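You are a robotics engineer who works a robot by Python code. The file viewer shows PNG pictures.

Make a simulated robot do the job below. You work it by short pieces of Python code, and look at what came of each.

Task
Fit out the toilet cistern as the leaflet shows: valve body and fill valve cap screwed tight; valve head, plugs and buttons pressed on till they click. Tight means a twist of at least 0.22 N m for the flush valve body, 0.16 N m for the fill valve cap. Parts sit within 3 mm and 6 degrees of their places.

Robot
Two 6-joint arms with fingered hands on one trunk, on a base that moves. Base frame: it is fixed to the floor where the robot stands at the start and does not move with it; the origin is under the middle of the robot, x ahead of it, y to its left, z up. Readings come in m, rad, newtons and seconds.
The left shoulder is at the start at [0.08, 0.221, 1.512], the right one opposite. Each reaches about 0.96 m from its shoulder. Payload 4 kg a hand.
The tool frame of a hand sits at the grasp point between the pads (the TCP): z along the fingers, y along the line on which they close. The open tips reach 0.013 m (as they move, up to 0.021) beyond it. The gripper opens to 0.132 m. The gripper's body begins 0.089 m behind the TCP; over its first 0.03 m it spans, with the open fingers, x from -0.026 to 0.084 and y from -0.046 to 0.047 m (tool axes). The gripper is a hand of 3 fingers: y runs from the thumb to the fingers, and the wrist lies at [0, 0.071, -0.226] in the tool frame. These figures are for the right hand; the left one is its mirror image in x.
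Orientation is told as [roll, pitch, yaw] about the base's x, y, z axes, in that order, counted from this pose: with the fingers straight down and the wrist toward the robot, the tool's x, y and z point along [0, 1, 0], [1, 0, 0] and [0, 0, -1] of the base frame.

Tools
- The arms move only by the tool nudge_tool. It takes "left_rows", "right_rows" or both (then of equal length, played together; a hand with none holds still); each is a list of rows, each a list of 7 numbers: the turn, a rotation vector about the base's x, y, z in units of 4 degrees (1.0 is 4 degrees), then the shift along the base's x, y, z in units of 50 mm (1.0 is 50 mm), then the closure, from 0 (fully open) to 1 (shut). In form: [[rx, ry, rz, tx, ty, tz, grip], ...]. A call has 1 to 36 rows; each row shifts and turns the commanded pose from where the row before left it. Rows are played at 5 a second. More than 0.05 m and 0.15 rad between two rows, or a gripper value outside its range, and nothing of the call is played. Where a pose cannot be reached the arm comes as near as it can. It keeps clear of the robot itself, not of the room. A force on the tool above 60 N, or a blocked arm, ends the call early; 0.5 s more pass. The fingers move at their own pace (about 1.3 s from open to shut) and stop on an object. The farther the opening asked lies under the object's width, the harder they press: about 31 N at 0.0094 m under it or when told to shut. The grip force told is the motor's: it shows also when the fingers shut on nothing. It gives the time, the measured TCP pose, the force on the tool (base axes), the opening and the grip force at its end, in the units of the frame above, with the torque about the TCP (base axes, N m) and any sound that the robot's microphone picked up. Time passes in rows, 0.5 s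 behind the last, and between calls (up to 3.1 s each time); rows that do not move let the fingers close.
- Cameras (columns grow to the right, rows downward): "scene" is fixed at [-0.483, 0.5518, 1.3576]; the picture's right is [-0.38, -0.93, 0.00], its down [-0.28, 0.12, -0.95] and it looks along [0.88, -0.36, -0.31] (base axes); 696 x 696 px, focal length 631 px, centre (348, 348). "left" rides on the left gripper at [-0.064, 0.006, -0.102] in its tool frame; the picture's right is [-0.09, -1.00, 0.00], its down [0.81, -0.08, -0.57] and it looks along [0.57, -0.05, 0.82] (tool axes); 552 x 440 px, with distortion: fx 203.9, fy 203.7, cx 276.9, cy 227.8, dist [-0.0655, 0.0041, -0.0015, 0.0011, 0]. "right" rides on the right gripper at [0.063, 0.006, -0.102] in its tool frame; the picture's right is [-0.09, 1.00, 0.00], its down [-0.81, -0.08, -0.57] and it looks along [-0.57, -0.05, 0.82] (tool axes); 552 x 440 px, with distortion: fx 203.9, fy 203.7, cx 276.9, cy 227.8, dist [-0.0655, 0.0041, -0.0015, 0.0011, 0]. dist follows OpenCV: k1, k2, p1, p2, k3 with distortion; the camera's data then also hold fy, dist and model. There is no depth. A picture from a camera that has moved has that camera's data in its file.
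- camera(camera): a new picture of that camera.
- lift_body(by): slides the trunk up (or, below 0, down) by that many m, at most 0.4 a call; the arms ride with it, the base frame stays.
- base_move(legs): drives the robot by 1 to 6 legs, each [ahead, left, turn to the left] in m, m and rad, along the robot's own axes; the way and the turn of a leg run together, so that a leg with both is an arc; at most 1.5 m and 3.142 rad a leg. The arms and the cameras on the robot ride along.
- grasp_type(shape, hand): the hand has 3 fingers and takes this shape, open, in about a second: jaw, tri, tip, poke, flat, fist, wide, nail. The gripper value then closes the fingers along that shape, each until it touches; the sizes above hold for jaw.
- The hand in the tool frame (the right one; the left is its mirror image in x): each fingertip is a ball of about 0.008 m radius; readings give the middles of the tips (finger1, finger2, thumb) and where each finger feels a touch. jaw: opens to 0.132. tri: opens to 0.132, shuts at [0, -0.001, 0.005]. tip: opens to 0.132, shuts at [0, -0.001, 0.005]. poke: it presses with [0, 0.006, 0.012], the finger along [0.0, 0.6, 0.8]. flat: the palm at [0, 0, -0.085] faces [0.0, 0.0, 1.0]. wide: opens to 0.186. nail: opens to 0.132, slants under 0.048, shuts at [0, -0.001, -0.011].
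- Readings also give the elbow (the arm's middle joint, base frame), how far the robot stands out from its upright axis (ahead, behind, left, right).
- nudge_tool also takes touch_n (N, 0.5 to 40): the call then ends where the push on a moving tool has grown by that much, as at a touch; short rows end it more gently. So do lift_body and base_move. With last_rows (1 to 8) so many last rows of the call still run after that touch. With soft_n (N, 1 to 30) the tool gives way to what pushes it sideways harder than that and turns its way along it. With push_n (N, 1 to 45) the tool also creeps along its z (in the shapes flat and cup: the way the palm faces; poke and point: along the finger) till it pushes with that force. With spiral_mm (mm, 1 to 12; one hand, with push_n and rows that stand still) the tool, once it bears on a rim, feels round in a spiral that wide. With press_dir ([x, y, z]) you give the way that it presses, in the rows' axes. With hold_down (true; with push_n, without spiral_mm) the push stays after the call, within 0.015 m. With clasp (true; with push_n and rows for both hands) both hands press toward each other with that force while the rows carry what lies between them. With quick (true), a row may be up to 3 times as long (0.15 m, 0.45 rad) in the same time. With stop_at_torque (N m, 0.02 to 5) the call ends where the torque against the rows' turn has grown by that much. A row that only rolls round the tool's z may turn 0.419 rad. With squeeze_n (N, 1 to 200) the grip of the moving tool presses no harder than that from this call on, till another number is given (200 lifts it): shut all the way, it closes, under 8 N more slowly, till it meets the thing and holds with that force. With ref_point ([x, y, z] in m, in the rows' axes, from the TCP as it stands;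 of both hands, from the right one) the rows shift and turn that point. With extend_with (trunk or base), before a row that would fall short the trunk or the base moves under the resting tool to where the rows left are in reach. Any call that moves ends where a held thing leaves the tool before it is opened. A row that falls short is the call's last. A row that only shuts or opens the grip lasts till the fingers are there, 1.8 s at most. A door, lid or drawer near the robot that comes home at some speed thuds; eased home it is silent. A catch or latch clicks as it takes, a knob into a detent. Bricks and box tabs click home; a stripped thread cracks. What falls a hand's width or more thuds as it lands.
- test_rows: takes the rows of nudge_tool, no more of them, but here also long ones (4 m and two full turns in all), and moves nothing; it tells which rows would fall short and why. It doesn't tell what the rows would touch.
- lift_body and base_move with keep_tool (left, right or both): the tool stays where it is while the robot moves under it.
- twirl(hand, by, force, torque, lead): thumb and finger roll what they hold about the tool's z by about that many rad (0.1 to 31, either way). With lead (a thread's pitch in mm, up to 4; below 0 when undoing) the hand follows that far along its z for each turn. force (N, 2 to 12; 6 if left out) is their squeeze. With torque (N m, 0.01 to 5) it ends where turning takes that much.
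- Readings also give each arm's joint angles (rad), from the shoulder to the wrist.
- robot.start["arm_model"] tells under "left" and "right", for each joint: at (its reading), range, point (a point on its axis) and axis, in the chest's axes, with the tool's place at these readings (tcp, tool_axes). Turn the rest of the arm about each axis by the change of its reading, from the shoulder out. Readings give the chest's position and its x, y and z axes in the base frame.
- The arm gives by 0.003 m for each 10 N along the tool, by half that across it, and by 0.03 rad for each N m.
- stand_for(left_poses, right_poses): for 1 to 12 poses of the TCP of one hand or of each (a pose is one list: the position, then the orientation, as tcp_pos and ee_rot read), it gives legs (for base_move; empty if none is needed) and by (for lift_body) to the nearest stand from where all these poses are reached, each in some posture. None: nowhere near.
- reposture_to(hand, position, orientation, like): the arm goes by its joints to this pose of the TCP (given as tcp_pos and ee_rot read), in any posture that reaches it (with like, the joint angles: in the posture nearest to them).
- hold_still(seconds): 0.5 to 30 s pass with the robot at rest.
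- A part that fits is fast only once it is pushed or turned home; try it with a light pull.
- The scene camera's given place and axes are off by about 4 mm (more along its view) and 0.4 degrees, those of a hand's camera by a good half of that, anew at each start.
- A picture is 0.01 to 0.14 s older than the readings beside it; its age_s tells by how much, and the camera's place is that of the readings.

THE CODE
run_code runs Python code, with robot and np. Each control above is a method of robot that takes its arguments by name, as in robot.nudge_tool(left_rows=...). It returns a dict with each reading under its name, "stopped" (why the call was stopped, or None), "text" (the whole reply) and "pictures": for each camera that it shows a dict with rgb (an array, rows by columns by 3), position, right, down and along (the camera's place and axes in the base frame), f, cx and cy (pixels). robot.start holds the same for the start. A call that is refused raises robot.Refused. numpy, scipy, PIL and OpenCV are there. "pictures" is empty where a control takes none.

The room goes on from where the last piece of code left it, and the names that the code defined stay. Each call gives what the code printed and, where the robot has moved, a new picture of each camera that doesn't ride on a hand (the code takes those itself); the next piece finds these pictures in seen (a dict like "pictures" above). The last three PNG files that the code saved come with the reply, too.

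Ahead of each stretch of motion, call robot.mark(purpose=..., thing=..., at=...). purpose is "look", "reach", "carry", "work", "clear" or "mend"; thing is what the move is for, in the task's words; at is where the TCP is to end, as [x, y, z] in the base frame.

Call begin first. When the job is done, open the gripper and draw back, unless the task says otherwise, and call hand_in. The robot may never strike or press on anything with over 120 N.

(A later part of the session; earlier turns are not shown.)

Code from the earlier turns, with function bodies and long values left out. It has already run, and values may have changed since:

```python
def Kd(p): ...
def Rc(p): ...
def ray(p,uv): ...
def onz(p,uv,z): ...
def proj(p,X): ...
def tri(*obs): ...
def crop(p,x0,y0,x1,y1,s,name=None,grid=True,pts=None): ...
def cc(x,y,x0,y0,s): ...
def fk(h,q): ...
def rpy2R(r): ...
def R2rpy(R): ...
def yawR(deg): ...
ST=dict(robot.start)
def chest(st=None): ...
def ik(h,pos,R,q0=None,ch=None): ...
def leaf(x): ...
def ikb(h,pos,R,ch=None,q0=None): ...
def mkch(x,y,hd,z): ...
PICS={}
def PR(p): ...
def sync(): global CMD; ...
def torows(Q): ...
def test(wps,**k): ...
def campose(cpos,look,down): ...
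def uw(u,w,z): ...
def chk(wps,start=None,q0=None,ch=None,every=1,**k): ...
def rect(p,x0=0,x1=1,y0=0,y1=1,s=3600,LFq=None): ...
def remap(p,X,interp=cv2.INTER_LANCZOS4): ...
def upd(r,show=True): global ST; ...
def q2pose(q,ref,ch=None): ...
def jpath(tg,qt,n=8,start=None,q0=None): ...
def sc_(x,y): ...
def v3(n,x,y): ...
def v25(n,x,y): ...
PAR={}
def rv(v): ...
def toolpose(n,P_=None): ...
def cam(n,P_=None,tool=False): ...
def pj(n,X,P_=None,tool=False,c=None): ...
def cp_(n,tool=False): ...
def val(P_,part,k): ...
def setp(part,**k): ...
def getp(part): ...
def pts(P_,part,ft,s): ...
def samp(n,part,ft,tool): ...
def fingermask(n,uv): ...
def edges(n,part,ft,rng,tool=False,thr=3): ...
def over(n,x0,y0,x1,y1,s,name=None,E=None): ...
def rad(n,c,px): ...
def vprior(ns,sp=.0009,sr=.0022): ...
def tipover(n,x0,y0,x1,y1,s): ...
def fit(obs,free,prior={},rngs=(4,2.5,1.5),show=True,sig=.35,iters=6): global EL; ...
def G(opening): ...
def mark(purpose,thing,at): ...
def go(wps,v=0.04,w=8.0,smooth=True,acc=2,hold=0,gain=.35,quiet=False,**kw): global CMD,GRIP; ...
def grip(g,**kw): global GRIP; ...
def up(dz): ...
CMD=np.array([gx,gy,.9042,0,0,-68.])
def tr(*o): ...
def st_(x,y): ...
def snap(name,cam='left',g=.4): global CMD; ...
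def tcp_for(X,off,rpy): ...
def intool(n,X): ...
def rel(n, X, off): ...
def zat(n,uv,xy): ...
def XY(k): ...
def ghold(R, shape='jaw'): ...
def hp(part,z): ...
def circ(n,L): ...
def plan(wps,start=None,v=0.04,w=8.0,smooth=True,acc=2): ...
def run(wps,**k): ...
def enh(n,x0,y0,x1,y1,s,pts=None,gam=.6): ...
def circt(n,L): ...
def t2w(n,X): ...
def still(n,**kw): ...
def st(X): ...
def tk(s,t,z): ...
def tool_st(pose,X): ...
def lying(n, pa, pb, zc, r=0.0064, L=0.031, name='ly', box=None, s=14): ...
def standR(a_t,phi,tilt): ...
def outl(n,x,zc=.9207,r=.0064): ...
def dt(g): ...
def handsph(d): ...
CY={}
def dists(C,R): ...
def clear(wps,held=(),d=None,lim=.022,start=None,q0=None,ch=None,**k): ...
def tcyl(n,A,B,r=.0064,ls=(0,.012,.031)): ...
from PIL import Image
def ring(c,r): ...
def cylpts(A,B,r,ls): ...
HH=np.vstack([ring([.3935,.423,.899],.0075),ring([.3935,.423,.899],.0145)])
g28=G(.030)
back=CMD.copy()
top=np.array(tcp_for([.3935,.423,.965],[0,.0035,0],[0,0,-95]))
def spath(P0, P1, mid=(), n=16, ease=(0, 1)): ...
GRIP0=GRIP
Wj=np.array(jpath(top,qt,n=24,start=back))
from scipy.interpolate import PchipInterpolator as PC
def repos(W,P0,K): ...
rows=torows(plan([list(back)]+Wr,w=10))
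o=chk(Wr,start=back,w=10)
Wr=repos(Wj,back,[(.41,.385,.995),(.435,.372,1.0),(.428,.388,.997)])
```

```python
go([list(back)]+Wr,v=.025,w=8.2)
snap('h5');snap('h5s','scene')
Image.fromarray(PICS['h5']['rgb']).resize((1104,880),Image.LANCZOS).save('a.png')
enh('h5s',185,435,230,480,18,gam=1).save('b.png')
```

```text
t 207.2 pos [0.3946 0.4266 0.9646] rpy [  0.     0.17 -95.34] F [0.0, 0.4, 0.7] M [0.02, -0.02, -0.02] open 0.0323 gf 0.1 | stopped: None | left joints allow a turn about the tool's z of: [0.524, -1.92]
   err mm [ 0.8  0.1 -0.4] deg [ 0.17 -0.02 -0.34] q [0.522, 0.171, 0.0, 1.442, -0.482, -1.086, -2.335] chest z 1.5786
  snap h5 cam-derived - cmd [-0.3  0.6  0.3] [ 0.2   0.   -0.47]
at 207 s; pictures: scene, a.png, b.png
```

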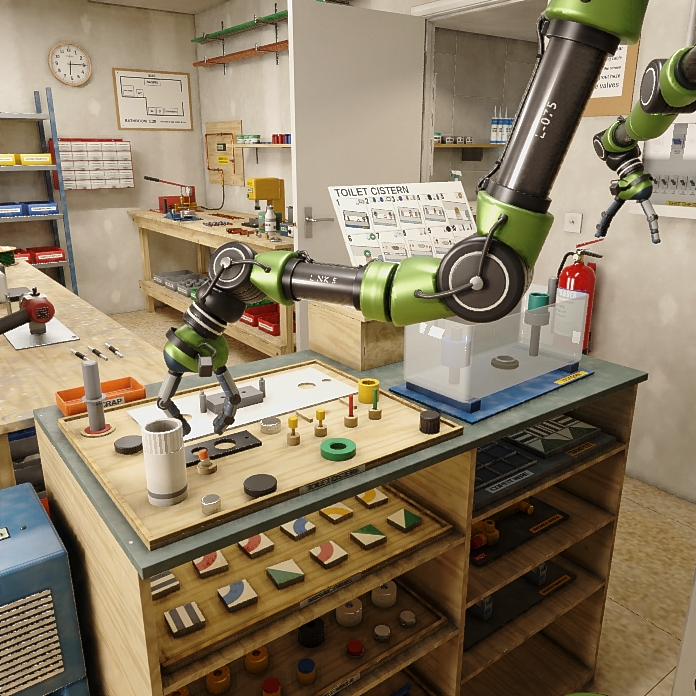

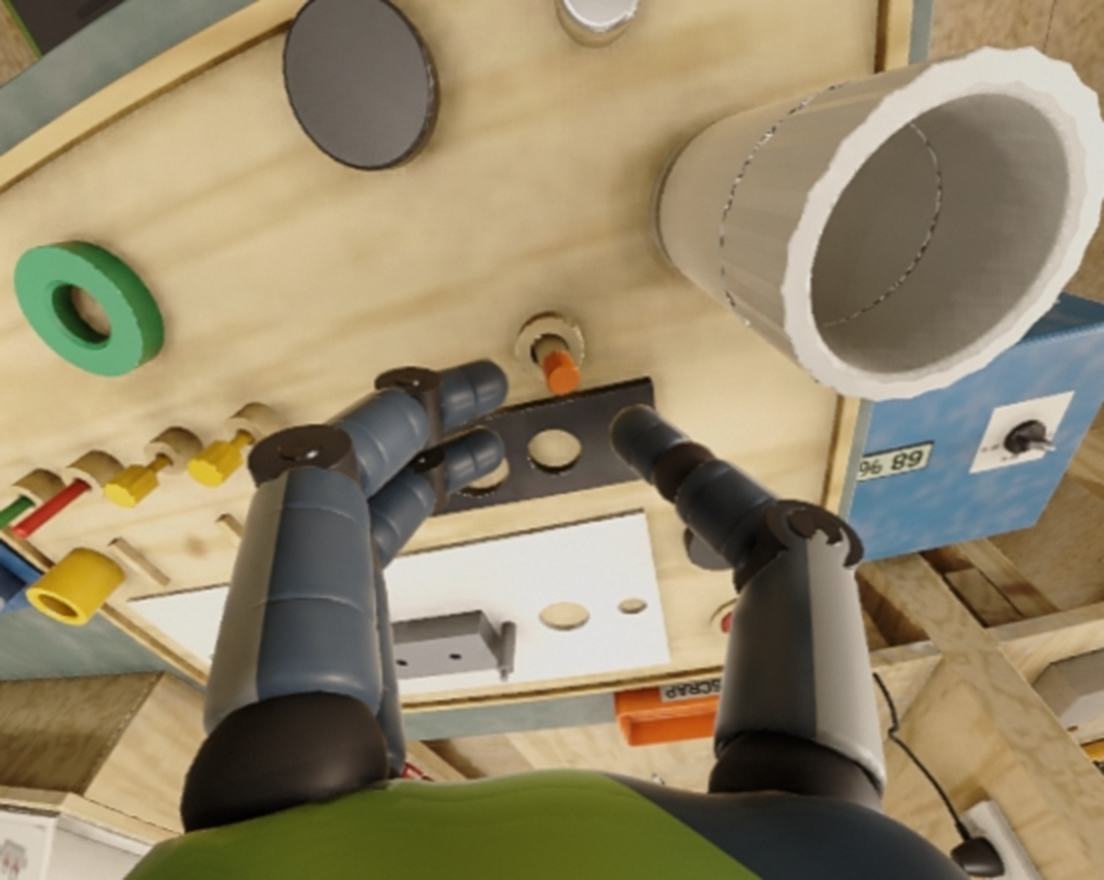

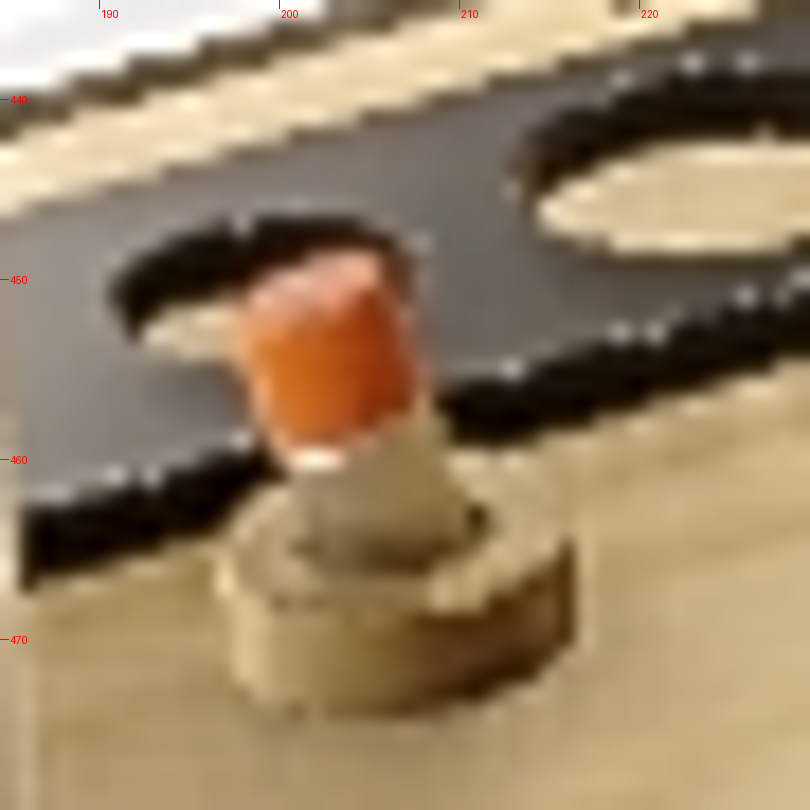

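```python
enh('h5',255,150,305,205,16,pts=pj('h5',HH),gam=1).save('a.png')
print(tr(('h5',(282.3,189.3)),('h5s',(201.7,450.3))))
print(tr(('h4',(276.5,212.0)),('h5s',(201.7,450.3))))
```

```text
(array([0.394 , 0.4294, 0.9237]), [0.0006, 0.0006])
(array([0.3984, 0.4283, 0.9216]), [0.0003, 0.0003])
at 207 s; pictures: a.png
```

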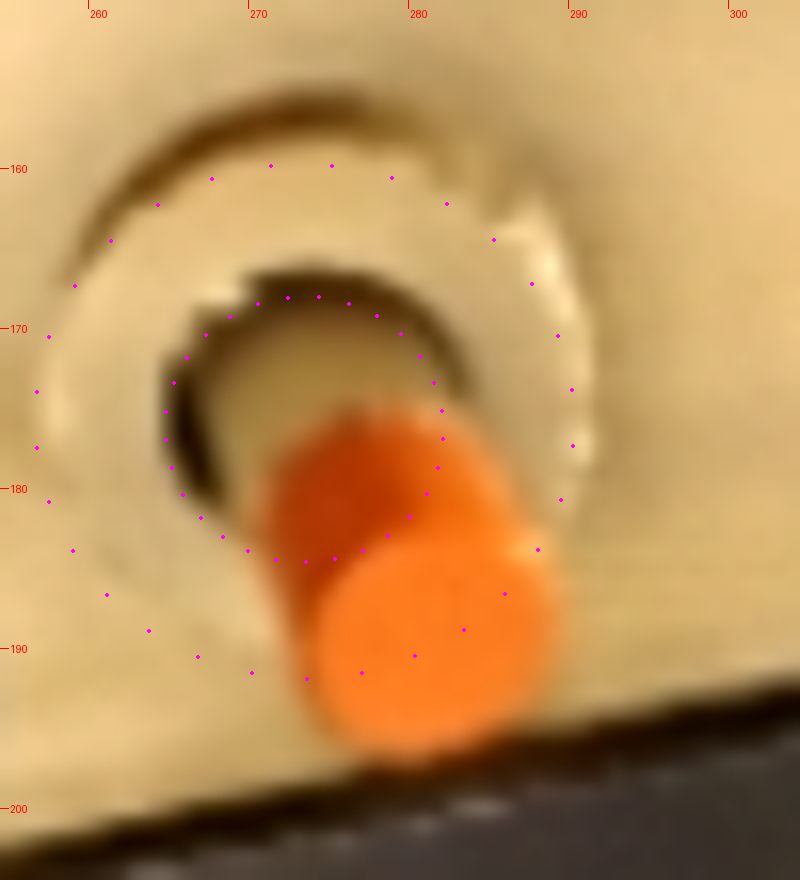

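```python
setp('oh',x=.3935,y=.423,z=.899,r=.0145,ri=.008)
setp('ol',x=.3937,y=.4245,z=.9215,z1=.9085,z0=.900,r=.0064,tx=-.2,ty=.1,zp=.899)
obs=[(n,'oh',[('c','r','z','near',75),('c','r','tray.z','near',70),('c','ri','z','near',70)]) for n in ('h4','h5','h5s')]
obs+=[(n,'ol',[('c','r','z','far',85),('l','r','z0','z'),('c','r','z1','near',70)]) for n in ('h4','h5','h5s')]
pr=vprior(['h4','h5']);pr.update({'ol.r':(.0064,.0002),'ol.z':(.9215,.001),'oh.z':(.899,.0005),'ol.z1':(.9085,.001)})
fit(obs,['oh.x','oh.y','oh.r','oh.ri','ol.x','ol.y','ol.tx','ol.ty'],pr,rngs=(2.5,1.5,1.2))
ims=[over('h4',260,200,320,270,7),over('h5',250,145,310,215,7),over('h5s',190,440,225,480,12)]
def hcat(ims,name):
    W_=sum(i.width for i in ims);H_=max(i.height for i in ims);o=Image.new('RGB',(W_,H_));x=0
    for i in ims: o.paste(i,(x,0));x+=i.width
    o.save(name)
hcat(ims,'a.png')
print(hp('ol',.9215),hp('ol',.89),toolpose('h5')[0],CMD)
```

```text
rms 0.33 n 232
  oh x=0.3939(0.5) y=0.4238(0.3) r=0.0151(0.2) ri=0.0083(0.2) z=0.8992(0.2)
  ol x=0.3941(0.6) y=0.4239(0.4) tx=-0.2313(20.1) ty=0.1290(21.4) r=0.0064(0.1) z=0.9223(0.4) z1=0.9098(0.6)
  v.h4 0=-0.0004(0.5) 1=0.0000(0.5) 2=-0.0003(0.6) 3=0.0000(2.2) 4=0.0002(2.2) 5=-0.0000(2.2)
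  v.h5 0=0.0008(0.5) 1=-0.0000(0.3) 2=0.0003(0.8) 3=-0.0001(2.2) 4=-0.0003(2.2) 5=-0.0000(2.2)
[0.3969 0.429  0.9207] [0.3929 0.4218 0.8903] [0.3944 0.4268 0.9655] [  0.3937   0.4267   0.9651  -0.       0.     -95.    ]
at 207 s; pictures: a.png
```

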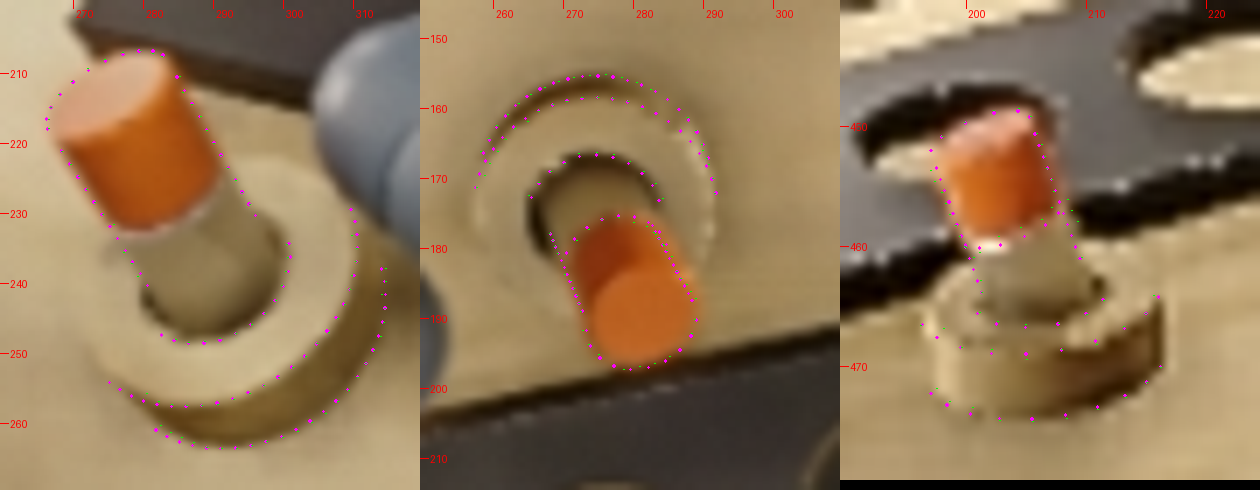

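```python
Rh=rv([PAR['ol.tx'],PAR['ol.ty'],0])@rpy2R(np.radians([0,0,-95]));rp=np.degrees(R2rpy(Rh));print(rp)
topc=hp('ol',PAR['ol.z'])
tg=np.array(tcp_for(topc,[0,.0045,-.001],rp));tg[:3]-=(toolpose('h5')[0]-CMD[:3])*.7;print(tg)
pre=tg.copy();pre[:3]-=Rh[:,2]*.018
del CY['head']
clear([list(pre),list(tg)],d=.023,lim=.04)
mark('mend','valve head',list(tg[:3]))
run([list(pre),list(tg)],v=.012,w=6)
snap('h6',g=0)
Hw=np.vstack([pts(PAR,'ol',('c','r',z),np.linspace(0,6.28,30)) for z in ('z','z1')])
enh('h6',225,170,345,280,8,pts=np.vstack([pj('h6',Hw),pj('h6',ring([0,.0045,-.001],.0064),tool=True)]),gam=1).save('a.png')
```

```text
[ -6.3335 -13.8198 -94.2317]
[  0.3967   0.4333   0.9191  -6.3335 -13.8198 -94.2317]
  clear: {'tray': (10, 1.0), 'orH': (11, 1.0), 'body': (18, 1.0), 'table': (20, 1.0)} ik err 0.0 q4min 0.99 q6 -1.15 q7 -2.41 -2.33 rows 5
t 209.6 pos [0.3983 0.4326 0.9184] rpy [ -6.42 -13.64 -94.31] F [0.6, -0.6, 0.0] M [0.01, 0.02, 0.0] open 0.0323 gf 0.0 | stopped: None | left joints allow a turn about the tool's z of: [0.349, -0.873]
   err mm [ 1.6 -0.7 -0.7] deg [ 0.19  0.07 -0.1 ] q [0.557, 0.394, 0.0, 1.016, -0.393, -1.121, -2.396] chest z 1.5786
  snap h6 cam-derived - cmd [0.4 0.1 0.1] [ 0.27  0.17 -0.25]
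at 210 s; pictures: scene, a.png
```

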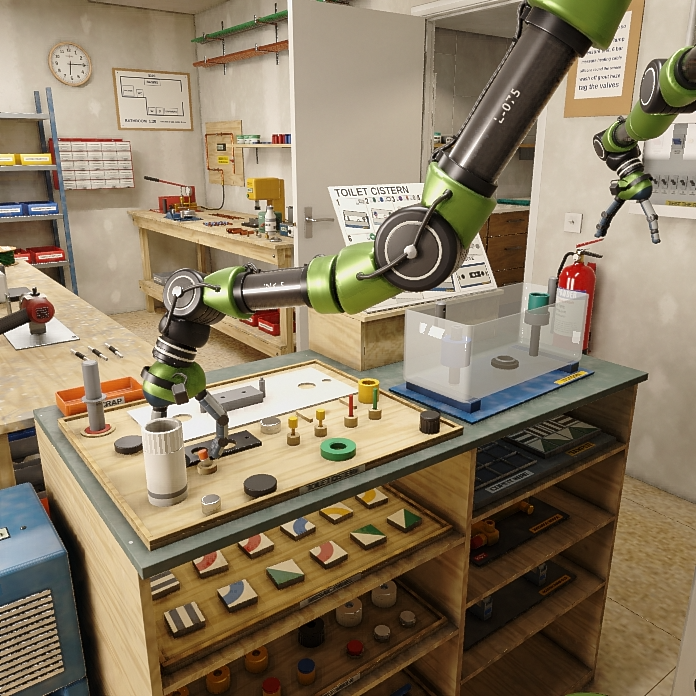

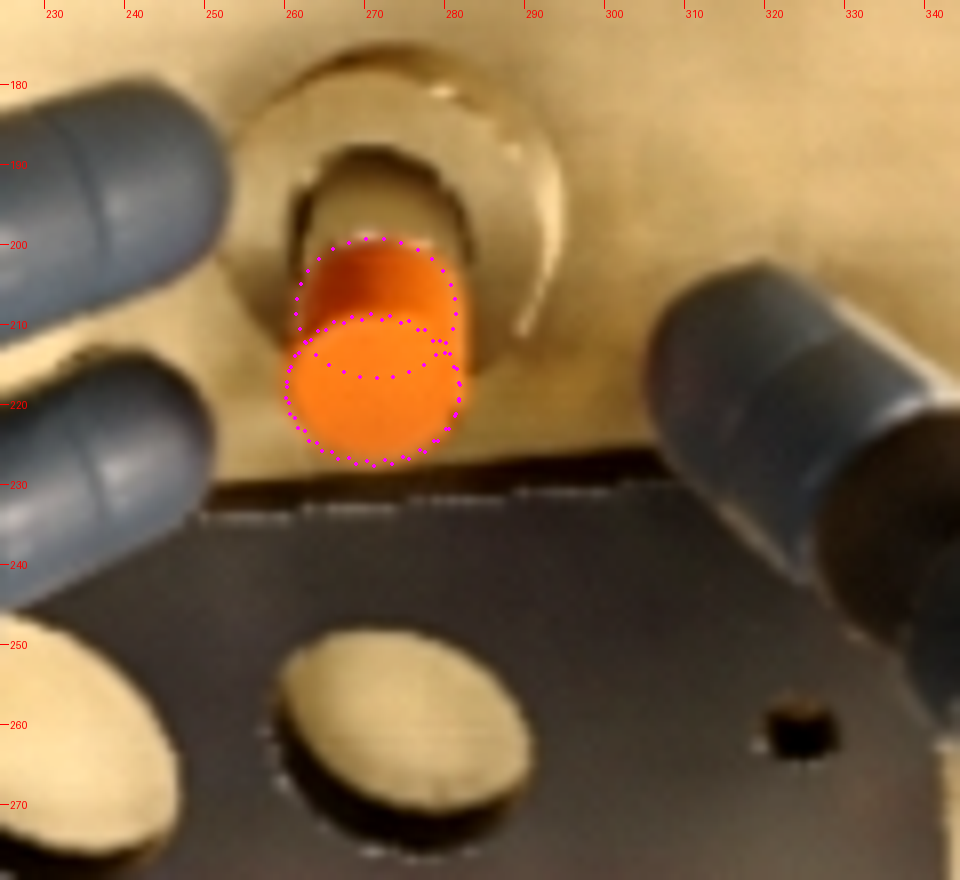

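```python
grip(1,squeeze_n=8)
snap('h7',g=0)
enh('h7',225,170,345,280,8,pts=pj('h7',Hw),gam=1).save('a.png')
```

```text
t 211.4 pos [0.3981 0.4324 0.9185] rpy [ -6.42 -13.64 -94.31] F [-0.4, -0.4, 0.0] M [-0.03, 0.0, 0.02] open 0.0032 gf 5.4 | stopped: None | left joints allow a turn about the tool's z of: [0.349, -0.873]
   touch [[-0.0065, 0.006, 0.0046], [0.0064, 0.0043, 0.0059], [-0.0003, -0.003, 0.0031]]
   tips [[-0.0119, 0.0088, 0.0052], [0.0118, 0.0076, 0.0052], [-0.0003, -0.0099, 0.0036]]
  snap h7 cam-derived - cmd [ 0.1 -0.2  0.1] [ 0.24  0.18 -0.24]
at 211 s; pictures: scene, a.png
```

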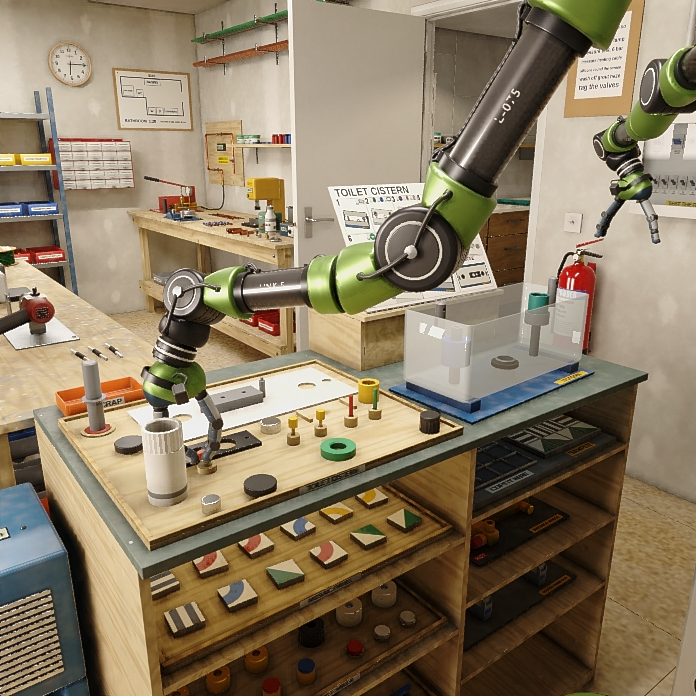

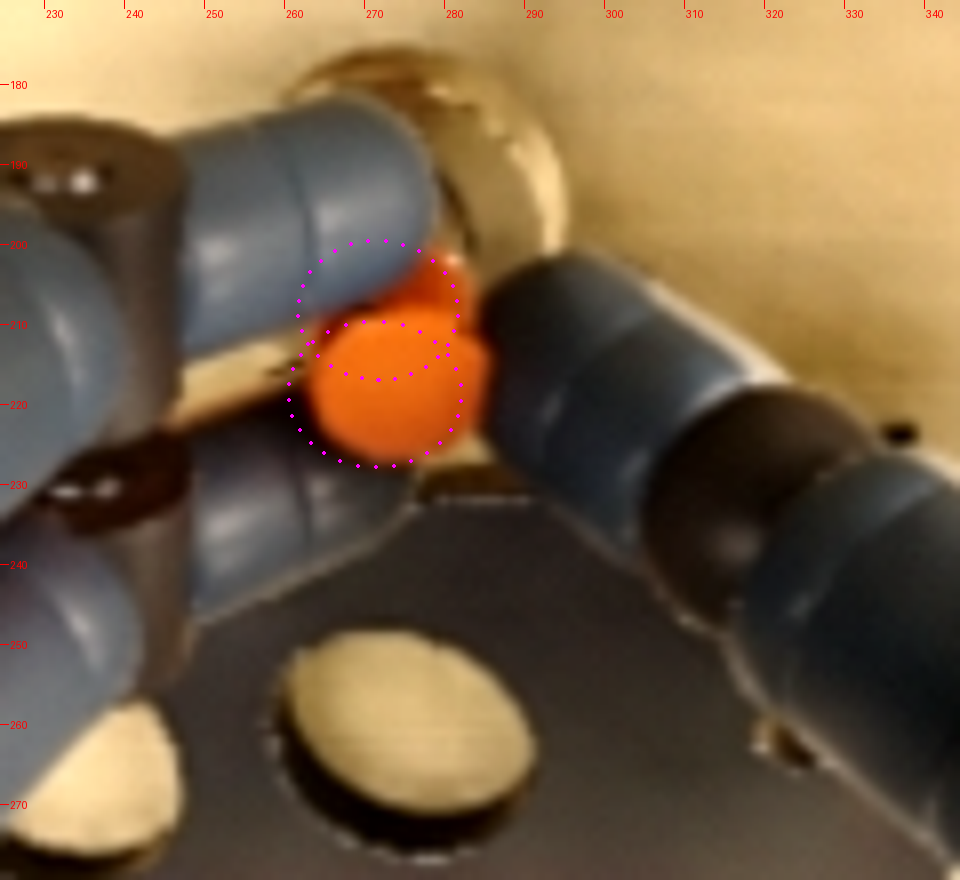

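```python
p1=CMD.copy();p1[:3]-=PR(CMD)[:,2]*.025
PIPE=np.array(XY('pipe'))
hv=tcp_for([*PIPE,1.028+.016],[0,.0045,.030],[0,0,-146])
Wp=[list(p1),[.42,.39,1.04,0,0,-100],[.47,.15,1.14,0,0,-120],[.51,-.04,1.145,0,0,-142],[hv[0],hv[1],1.12,0,0,-146],hv]
clear(Wp,held=[((0,.004,.026),.007)],d=.009,lim=.04)
mark('carry','valve head',hv[:3])
run(Wp)
snap('h8');snap('h8s','scene')
enh('h8',225,150,345,260,8,pts=pj('h8',np.vstack([ring([*PIPE,1.028],.007),ring([*PIPE,1.028],.0109)])),gam=1).save('a.png')
u,v=pj('h8s',[*PIPE,1.05]).astype(int);enh('h8s',u-30,v-35,u+30,v+30,13,gam=1).save('b.png')
```

```text
clear: {'orH': (-11, 0.0), 'tray': (-2, 0.0), 'table': (8, 0.0), 'pipe': (13, 1.0), 'body': (18, 0.0), 'postL': (20, 0.82), 'float': (37, 1.0)} ik err 0.0 q4min 0.99 q6 -1.69 q7 -2.44 -2.24 rows 23
t 217.0 pos [ 0.5276 -0.0879  1.0736] rpy [   0.06    0.11 -145.88] F [-0.3, 0.4, -0.5] M [0.01, 0.01, 0.03] open 0.0025 gf 6.0 | stopped: None | left joints allow a turn about the tool's z of: [0.698, -0.873]
   touch [[-0.0058, 0.0055, 0.0049], [0.0056, 0.005, 0.0052], [-0.0008, -0.0033, 0.0038]]
   err mm [ 1.1 -1.4 -0.4] deg [ 0.02 -0.13  0.12] q [-0.663, 0.154, 0.0, 1.784, -0.572, -1.515, -2.238] chest z 1.5777
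  snap h8 cam-derived - cmd [-1.  -0.5  0. ] [-0.01 -0.16  0.11]
at 217 s; pictures: scene, a.png, b.png
```

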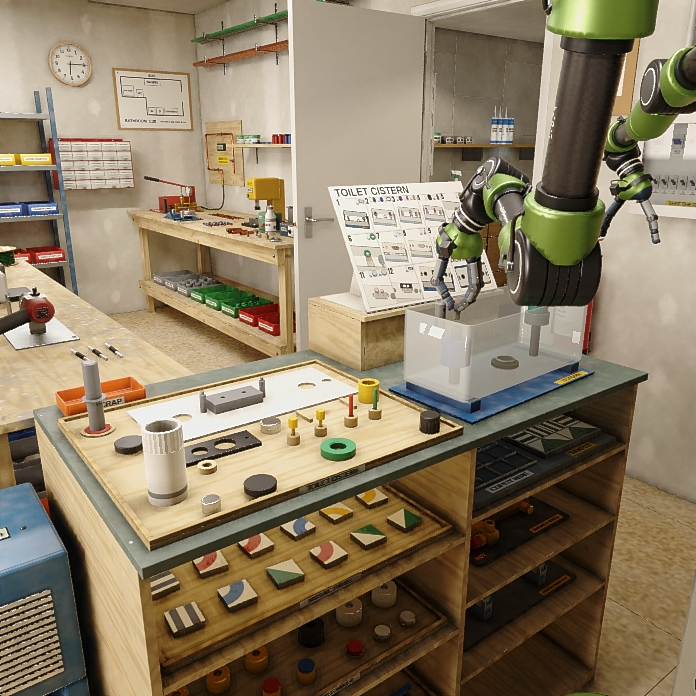

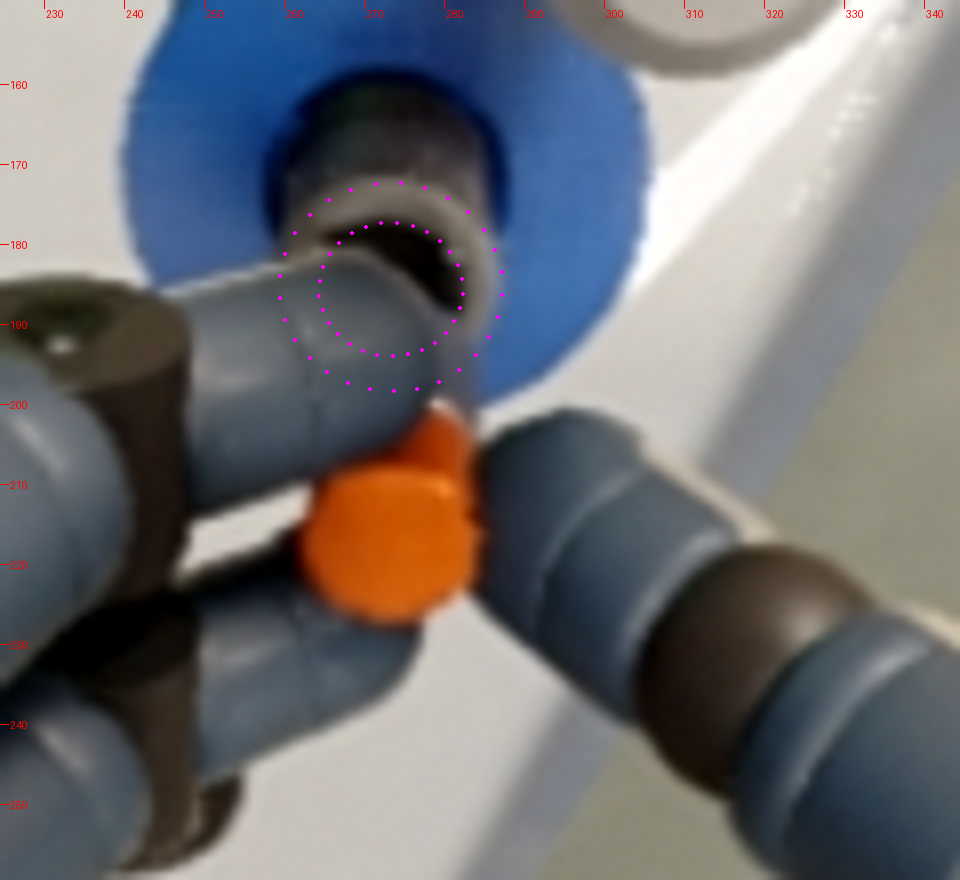

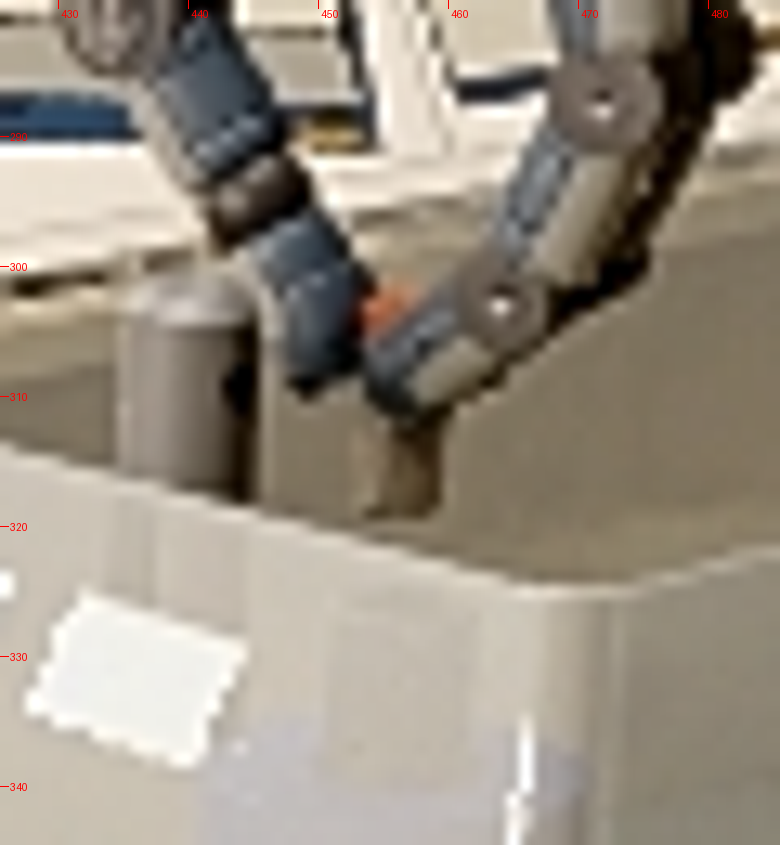

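```python
A_t=np.array([0,.0032,-.001]);B_t=np.array([0,.0038,.0305])
t,Rt=toolpose('h8')
Ht=cylpts(A_t,B_t,.0064,(0,.0125,.0315))
PP=np.vstack([ring([*PIPE,1.028],.007),ring([*PIPE,1.028],.0109)])
i1=enh('h8',255,170,295,235,14,pts=np.vstack([pj('h8',Ht,tool=True)]),gam=.7)
i2=enh('h8s',440,295,470,340,18,pts=pj('h8s',np.vstack([t+Ht@Rt.T,PP])),gam=1)
hcat([i1,i2],'a.png');print(t+Rt@B_t,PIPE)
```

```text
[ 0.5228 -0.0889  1.0435] [ 0.5228 -0.089 ]
at 217 s; pictures: a.png
```

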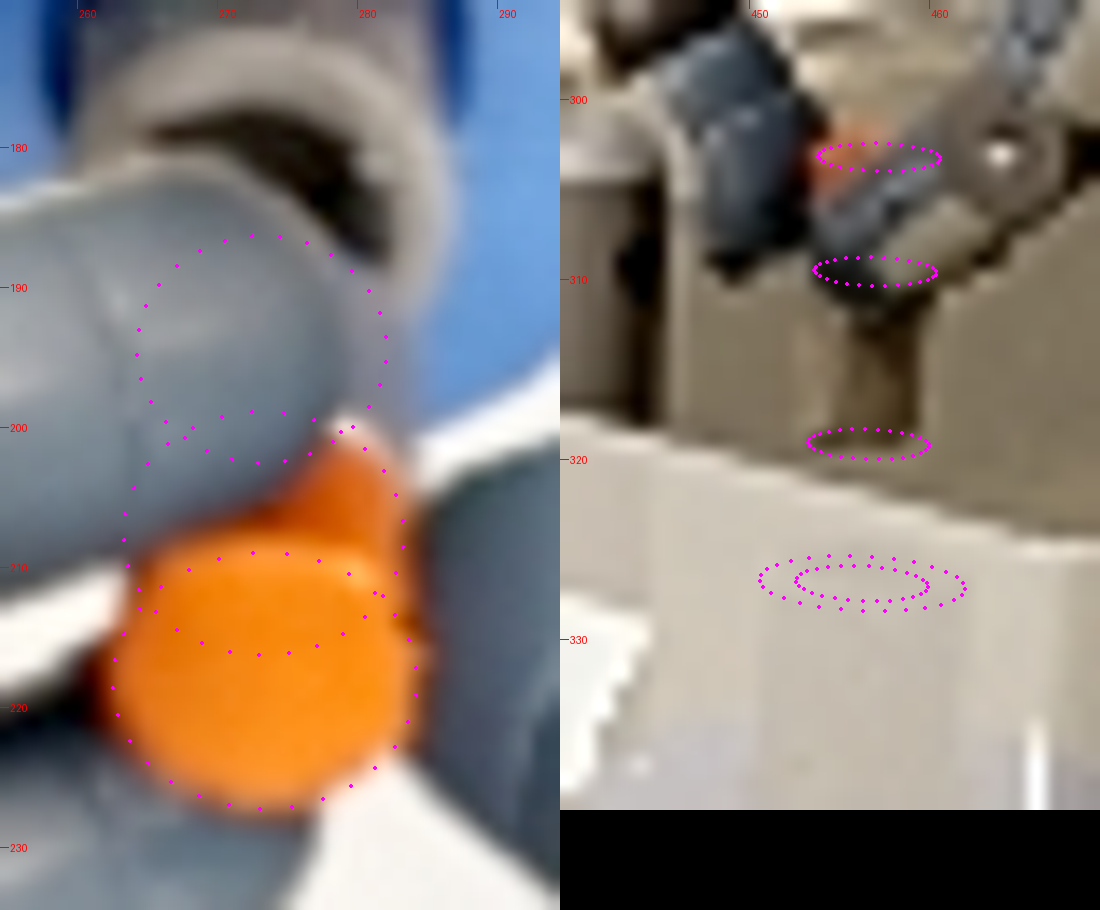

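```python
B_t=np.array([0,.0025,.030])
xy=rel('h8',PIPE,B_t);print(np.array(xy)-CMD[:2])
go([xy+[1.062]],v=.008,gain=0)
mark('carry','valve head',xy+[1.044])
go([xy+[1.0445]],v=.004,acc=0,touch_n=2.5,gain=0)
snap('h9',g=0)
enh('h9',225,160,345,270,8,pts=pj('h9',PP),gam=.8).save('a.png')
```

```text
[-0.0011 -0.0008]
t 218.2 pos [ 0.5266 -0.0868  1.0626] rpy [   0.06    0.11 -145.88] F [0.1, -0.6, -1.1] M [0.02, -0.01, -0.02] open 0.0025 gf 5.7 | stopped: None | left joints allow a turn about the tool's z of: [0.698, -0.873]
   touch [[-0.0064, 0.0061, 0.0056], [0.0056, 0.005, 0.0049], [-0.0003, -0.0024, 0.0036]]
   err mm [1.6 0.7 0.6] deg [ 0.02 -0.13  0.12] q [-0.665, 0.145, 0.0, 1.761, -0.574, -1.489, -2.218] chest z 1.5777
t 219.7 pos [ 0.5245 -0.0884  1.0458] rpy [  -0.06    0.11 -145.88] F [0.1, 0.4, -0.2] M [0.02, -0.02, -0.01] open 0.0025 gf 5.9 | stopped: None | left joints allow a turn about the tool's z of: [0.698, -0.873]
   touch [[-0.0065, 0.0059, 0.0039], [0.0062, 0.0045, 0.0046], [0.0, -0.0033, 0.0046]]
   err mm [-0.5 -0.9  1.3] deg [ 0.11 -0.06  0.13] q [-0.667, 0.136, 0.0, 1.721, -0.578, -1.449, -2.19] chest z 1.5777
  snap h9 cam-derived - cmd [-0.   0.7 -0.9] [ 0.01 -0.12  0.05]
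at 220 s; pictures: scene, a.png
```

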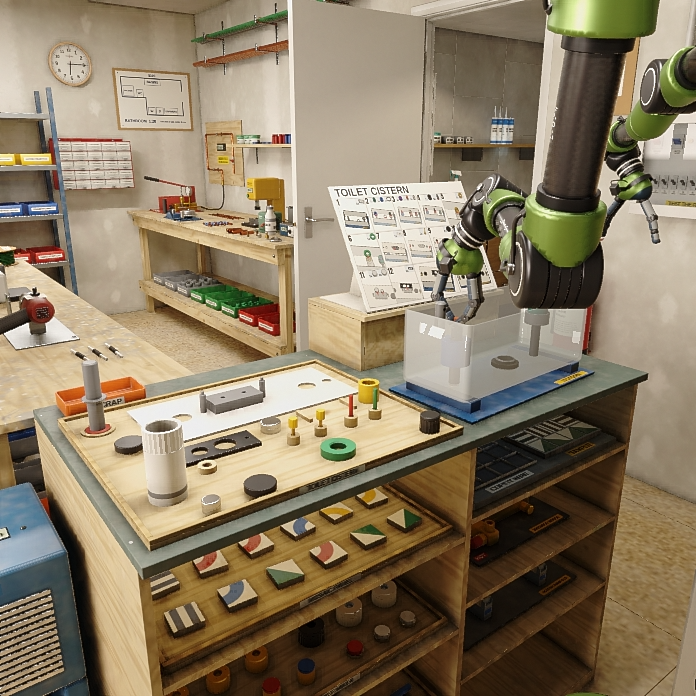

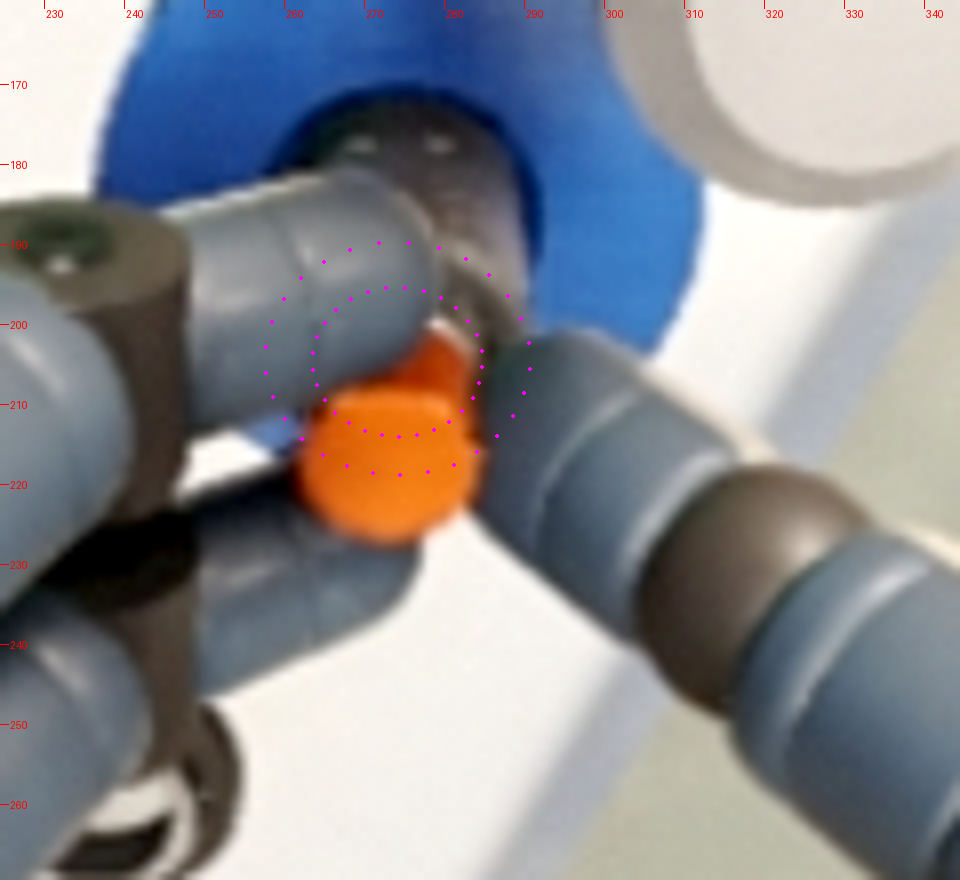

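```python
for yw in (-75,-90,-100,-110,-120):
  for pt in (20,30):
    P=tcp_for([*PIPE,1.0415],[0,.006,.012],[0,pt,yw]);q,e=ik('left',P[:3],PR(P),ST['left_joint angles'])
    P2=np.array(P);P2[2]+=.07;q2,e2=ik('left',P2[:3],PR(P2),q)
    print(yw,pt,np.round(P[:3],4),q.round(2),round(e,4),q2.round(2),round(e2,4))
print([k for k in PICS])
```

```text
-75 20 [ 0.5224 -0.0875  1.0548] [-0.75  0.41  0.    1.21 -0.93 -2.01 -1.23] 0.0567 [-0.76  0.34  0.    1.5  -1.06 -2.01 -1.46] 0.0814
-75 30 [ 0.523  -0.0898  1.0549] [-0.79  0.99  0.    0.03 -0.81 -2.01 -0.75] 0.0273 [-0.77  1.07  0.    0.03 -0.86 -2.01 -0.92] 0.0701
-90 20 [ 0.5228 -0.0875  1.0548] [-0.8   0.37  0.    1.3  -1.02 -2.01 -1.39] 0.0179 [-0.8   0.34  0.    1.53 -1.11 -2.01 -1.6 ] 0.0396
-90 30 [ 0.5228 -0.0898  1.0549] [-0.85  0.42  0.    1.15 -1.15 -2.01 -1.36] 0.0258 [-0.85  0.37  0.    1.42 -1.27 -2.01 -1.6 ] 0.0425
-100 20 [ 0.5231 -0.0875  1.0548] [-0.82  0.34  0.    1.36 -1.05 -1.97 -1.49] 0.0 [-0.82  0.34  0.    1.56 -1.13 -2.01 -1.68] 0.0115
-100 30 [ 0.5227 -0.0898  1.0549] [-0.88  0.38  0.    1.22 -1.2  -2.   -1.44] 0.0 [-0.88  0.36  0.    1.45 -1.29 -2.01 -1.66] 0.0125
-110 20 [ 0.5233 -0.0876  1.0548] [-0.84  0.27  0.    1.46 -1.07 -1.84 -1.6 ] 0.0 [-0.84  0.3   0.    1.62 -1.12 -1.93 -1.78] 0.0
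-110 30 [ 0.5225 -0.0898  1.0549] [-0.9   0.3   0.    1.34 -1.22 -1.87 -1.53] 0.0 [-0.9   0.31  0.    1.53 -1.29 -1.93 -1.73] 0.0
-120 20 [ 0.5236 -0.0877  1.0548] [-0.85  0.2   0.    1.55 -1.06 -1.71 -1.7 ] 0.0 [-0.85  0.23  0.    1.71 -1.09 -1.8  -1.87] 0.0
-120 30 [ 0.5224 -0.0897  1.0549] [-0.92  0.21  0.    1.46 -1.23 -1.73 -1.62] 0.0 [-0.92  0.23  0.    1.64 -1.27 -1.79 -1.81] 0.0
['s0', 's1', 's2', 'la', 'sc1', 'lb', 'lc', 'g0', 'g1', 'S0', 'L0', 'g2', 'g3', 'g4', 'sg4', 't0', 't1', 't2', 't3', 't4', 't0b', 'b0', 'b1', 'b2', 'b3', 'f0', 'f1', 'f2', 'f3', 'f4', 'sf4', 'f5', 'f6', 'f7', 'f8', 'f9', 'f10', 'f11', 'p0', 'p1', 'p2', 'p3', 'p4', 'o0', 'o1', 'o2', 'o3', 'o4', 'so4', 'o5', 'o6', 'o7', 'o8', 'o9', 'o10', 'o11', 'so11', 'm0', 'sm0', 'm1', 'sm1', 'm2', 'sm2', 'm3', 'sm3', 'sm4', 'm5', 'm6', 'sm6', 's_a', 'm7', 'h1', 'h1s', 'h2', 'h2s', 'h3', 'h3s', 'h4', 'h4s', 'h5', 'h5s', 'h6', 'h7', 'h8', 'h8s', 'h9']
at 220 s; pictures: none, as the robot has not moved
```

```python
P2=tcp_for([*PIPE,1.0415],[0,.0012,.0056],[0,28,-110]);P2[2]=1.125
mark('reach','valve head',P2[:3])
grip(G(.028))
Wp=[up(.035)+[0,0,-146,G(.028)],[P2[0],P2[1],1.115,0,10,-132,G(.07)],P2+[0]]
clear(Wp,lim=.04)
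run(Wp)
snap('k0')
r=upd(robot.grasp_type(shape='poke',hand='left'));print(ST['left_fingertips'])
snap('k1');snap('k1s','scene')
Image.fromarray(PICS['k1']['rgb']).resize((1104,880),Image.LANCZOS).save('a.png')
u,v=pj('k1s',[*PIPE,1.12]).astype(int);enh('k1s',u-70,v-80,u+90,v+70,6,gam=1).save('b.png')
```

```text
t 220.6 pos [ 0.5245 -0.0884  1.0457] rpy [   0.06    0.11 -145.88] F [0.0, 0.8, 0.7] M [0.02, 0.0, -0.02] open 0.0303 gf 0.0 | stopped: None | left joints allow a turn about the tool's z of: [0.698, -0.873]
   tips [[-0.0117, 0.0232, 0.0046], [0.0126, 0.0228, 0.0038], [0.0003, -0.0243, 0.0034]]
  clear: {'pipe': (8, 0.0), 'float': (27, 0.0), 'postL': (30, 0.0), 'wB': (30, 0.0), 'wF': (34, 1.0)} ik err 0.0 q4min 1.55 q6 -1.93 q7 -2.24 -1.74 rows 9
t 223.1 pos [ 0.5224 -0.0911  1.1263] rpy [  -0.29   28.07 -110.29] F [-0.5, 0.0, -0.7] M [0.02, 0.01, -0.01] open 0.1321 gf 0.1 | stopped: None | left joints allow a turn about the tool's z of: [1.396, 0.0]
   err mm [ 0.1 -0.6  1.3] deg [ 0.16  0.21 -0.16] q [-0.897, 0.302, 0.0, 1.56, -1.264, -1.934, -1.751] chest z 1.5777
  snap k0 cam-derived - cmd [-0.7 -0.4  1.6] [ 0.18  0.21 -0.11]
t 224.7 pos [ 0.5223 -0.0913  1.1263] rpy [  -0.29   28.07 -110.29] F [0.5, 1.0, 0.4] M [-0.01, 0.0, 0.01] open 0.0 gf 0.1 | stopped: None | 
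[[-0.0129, 0.0134, -0.0206], [0.0122, 0.0123, -0.0206], [-0.0002, 0.0259, -0.0139]]
  snap k1 cam-derived - cmd [-0.6 -0.4  1. ] [ 0.16  0.25 -0.15]
at 225 s; pictures: scene, a.png, b.png
```

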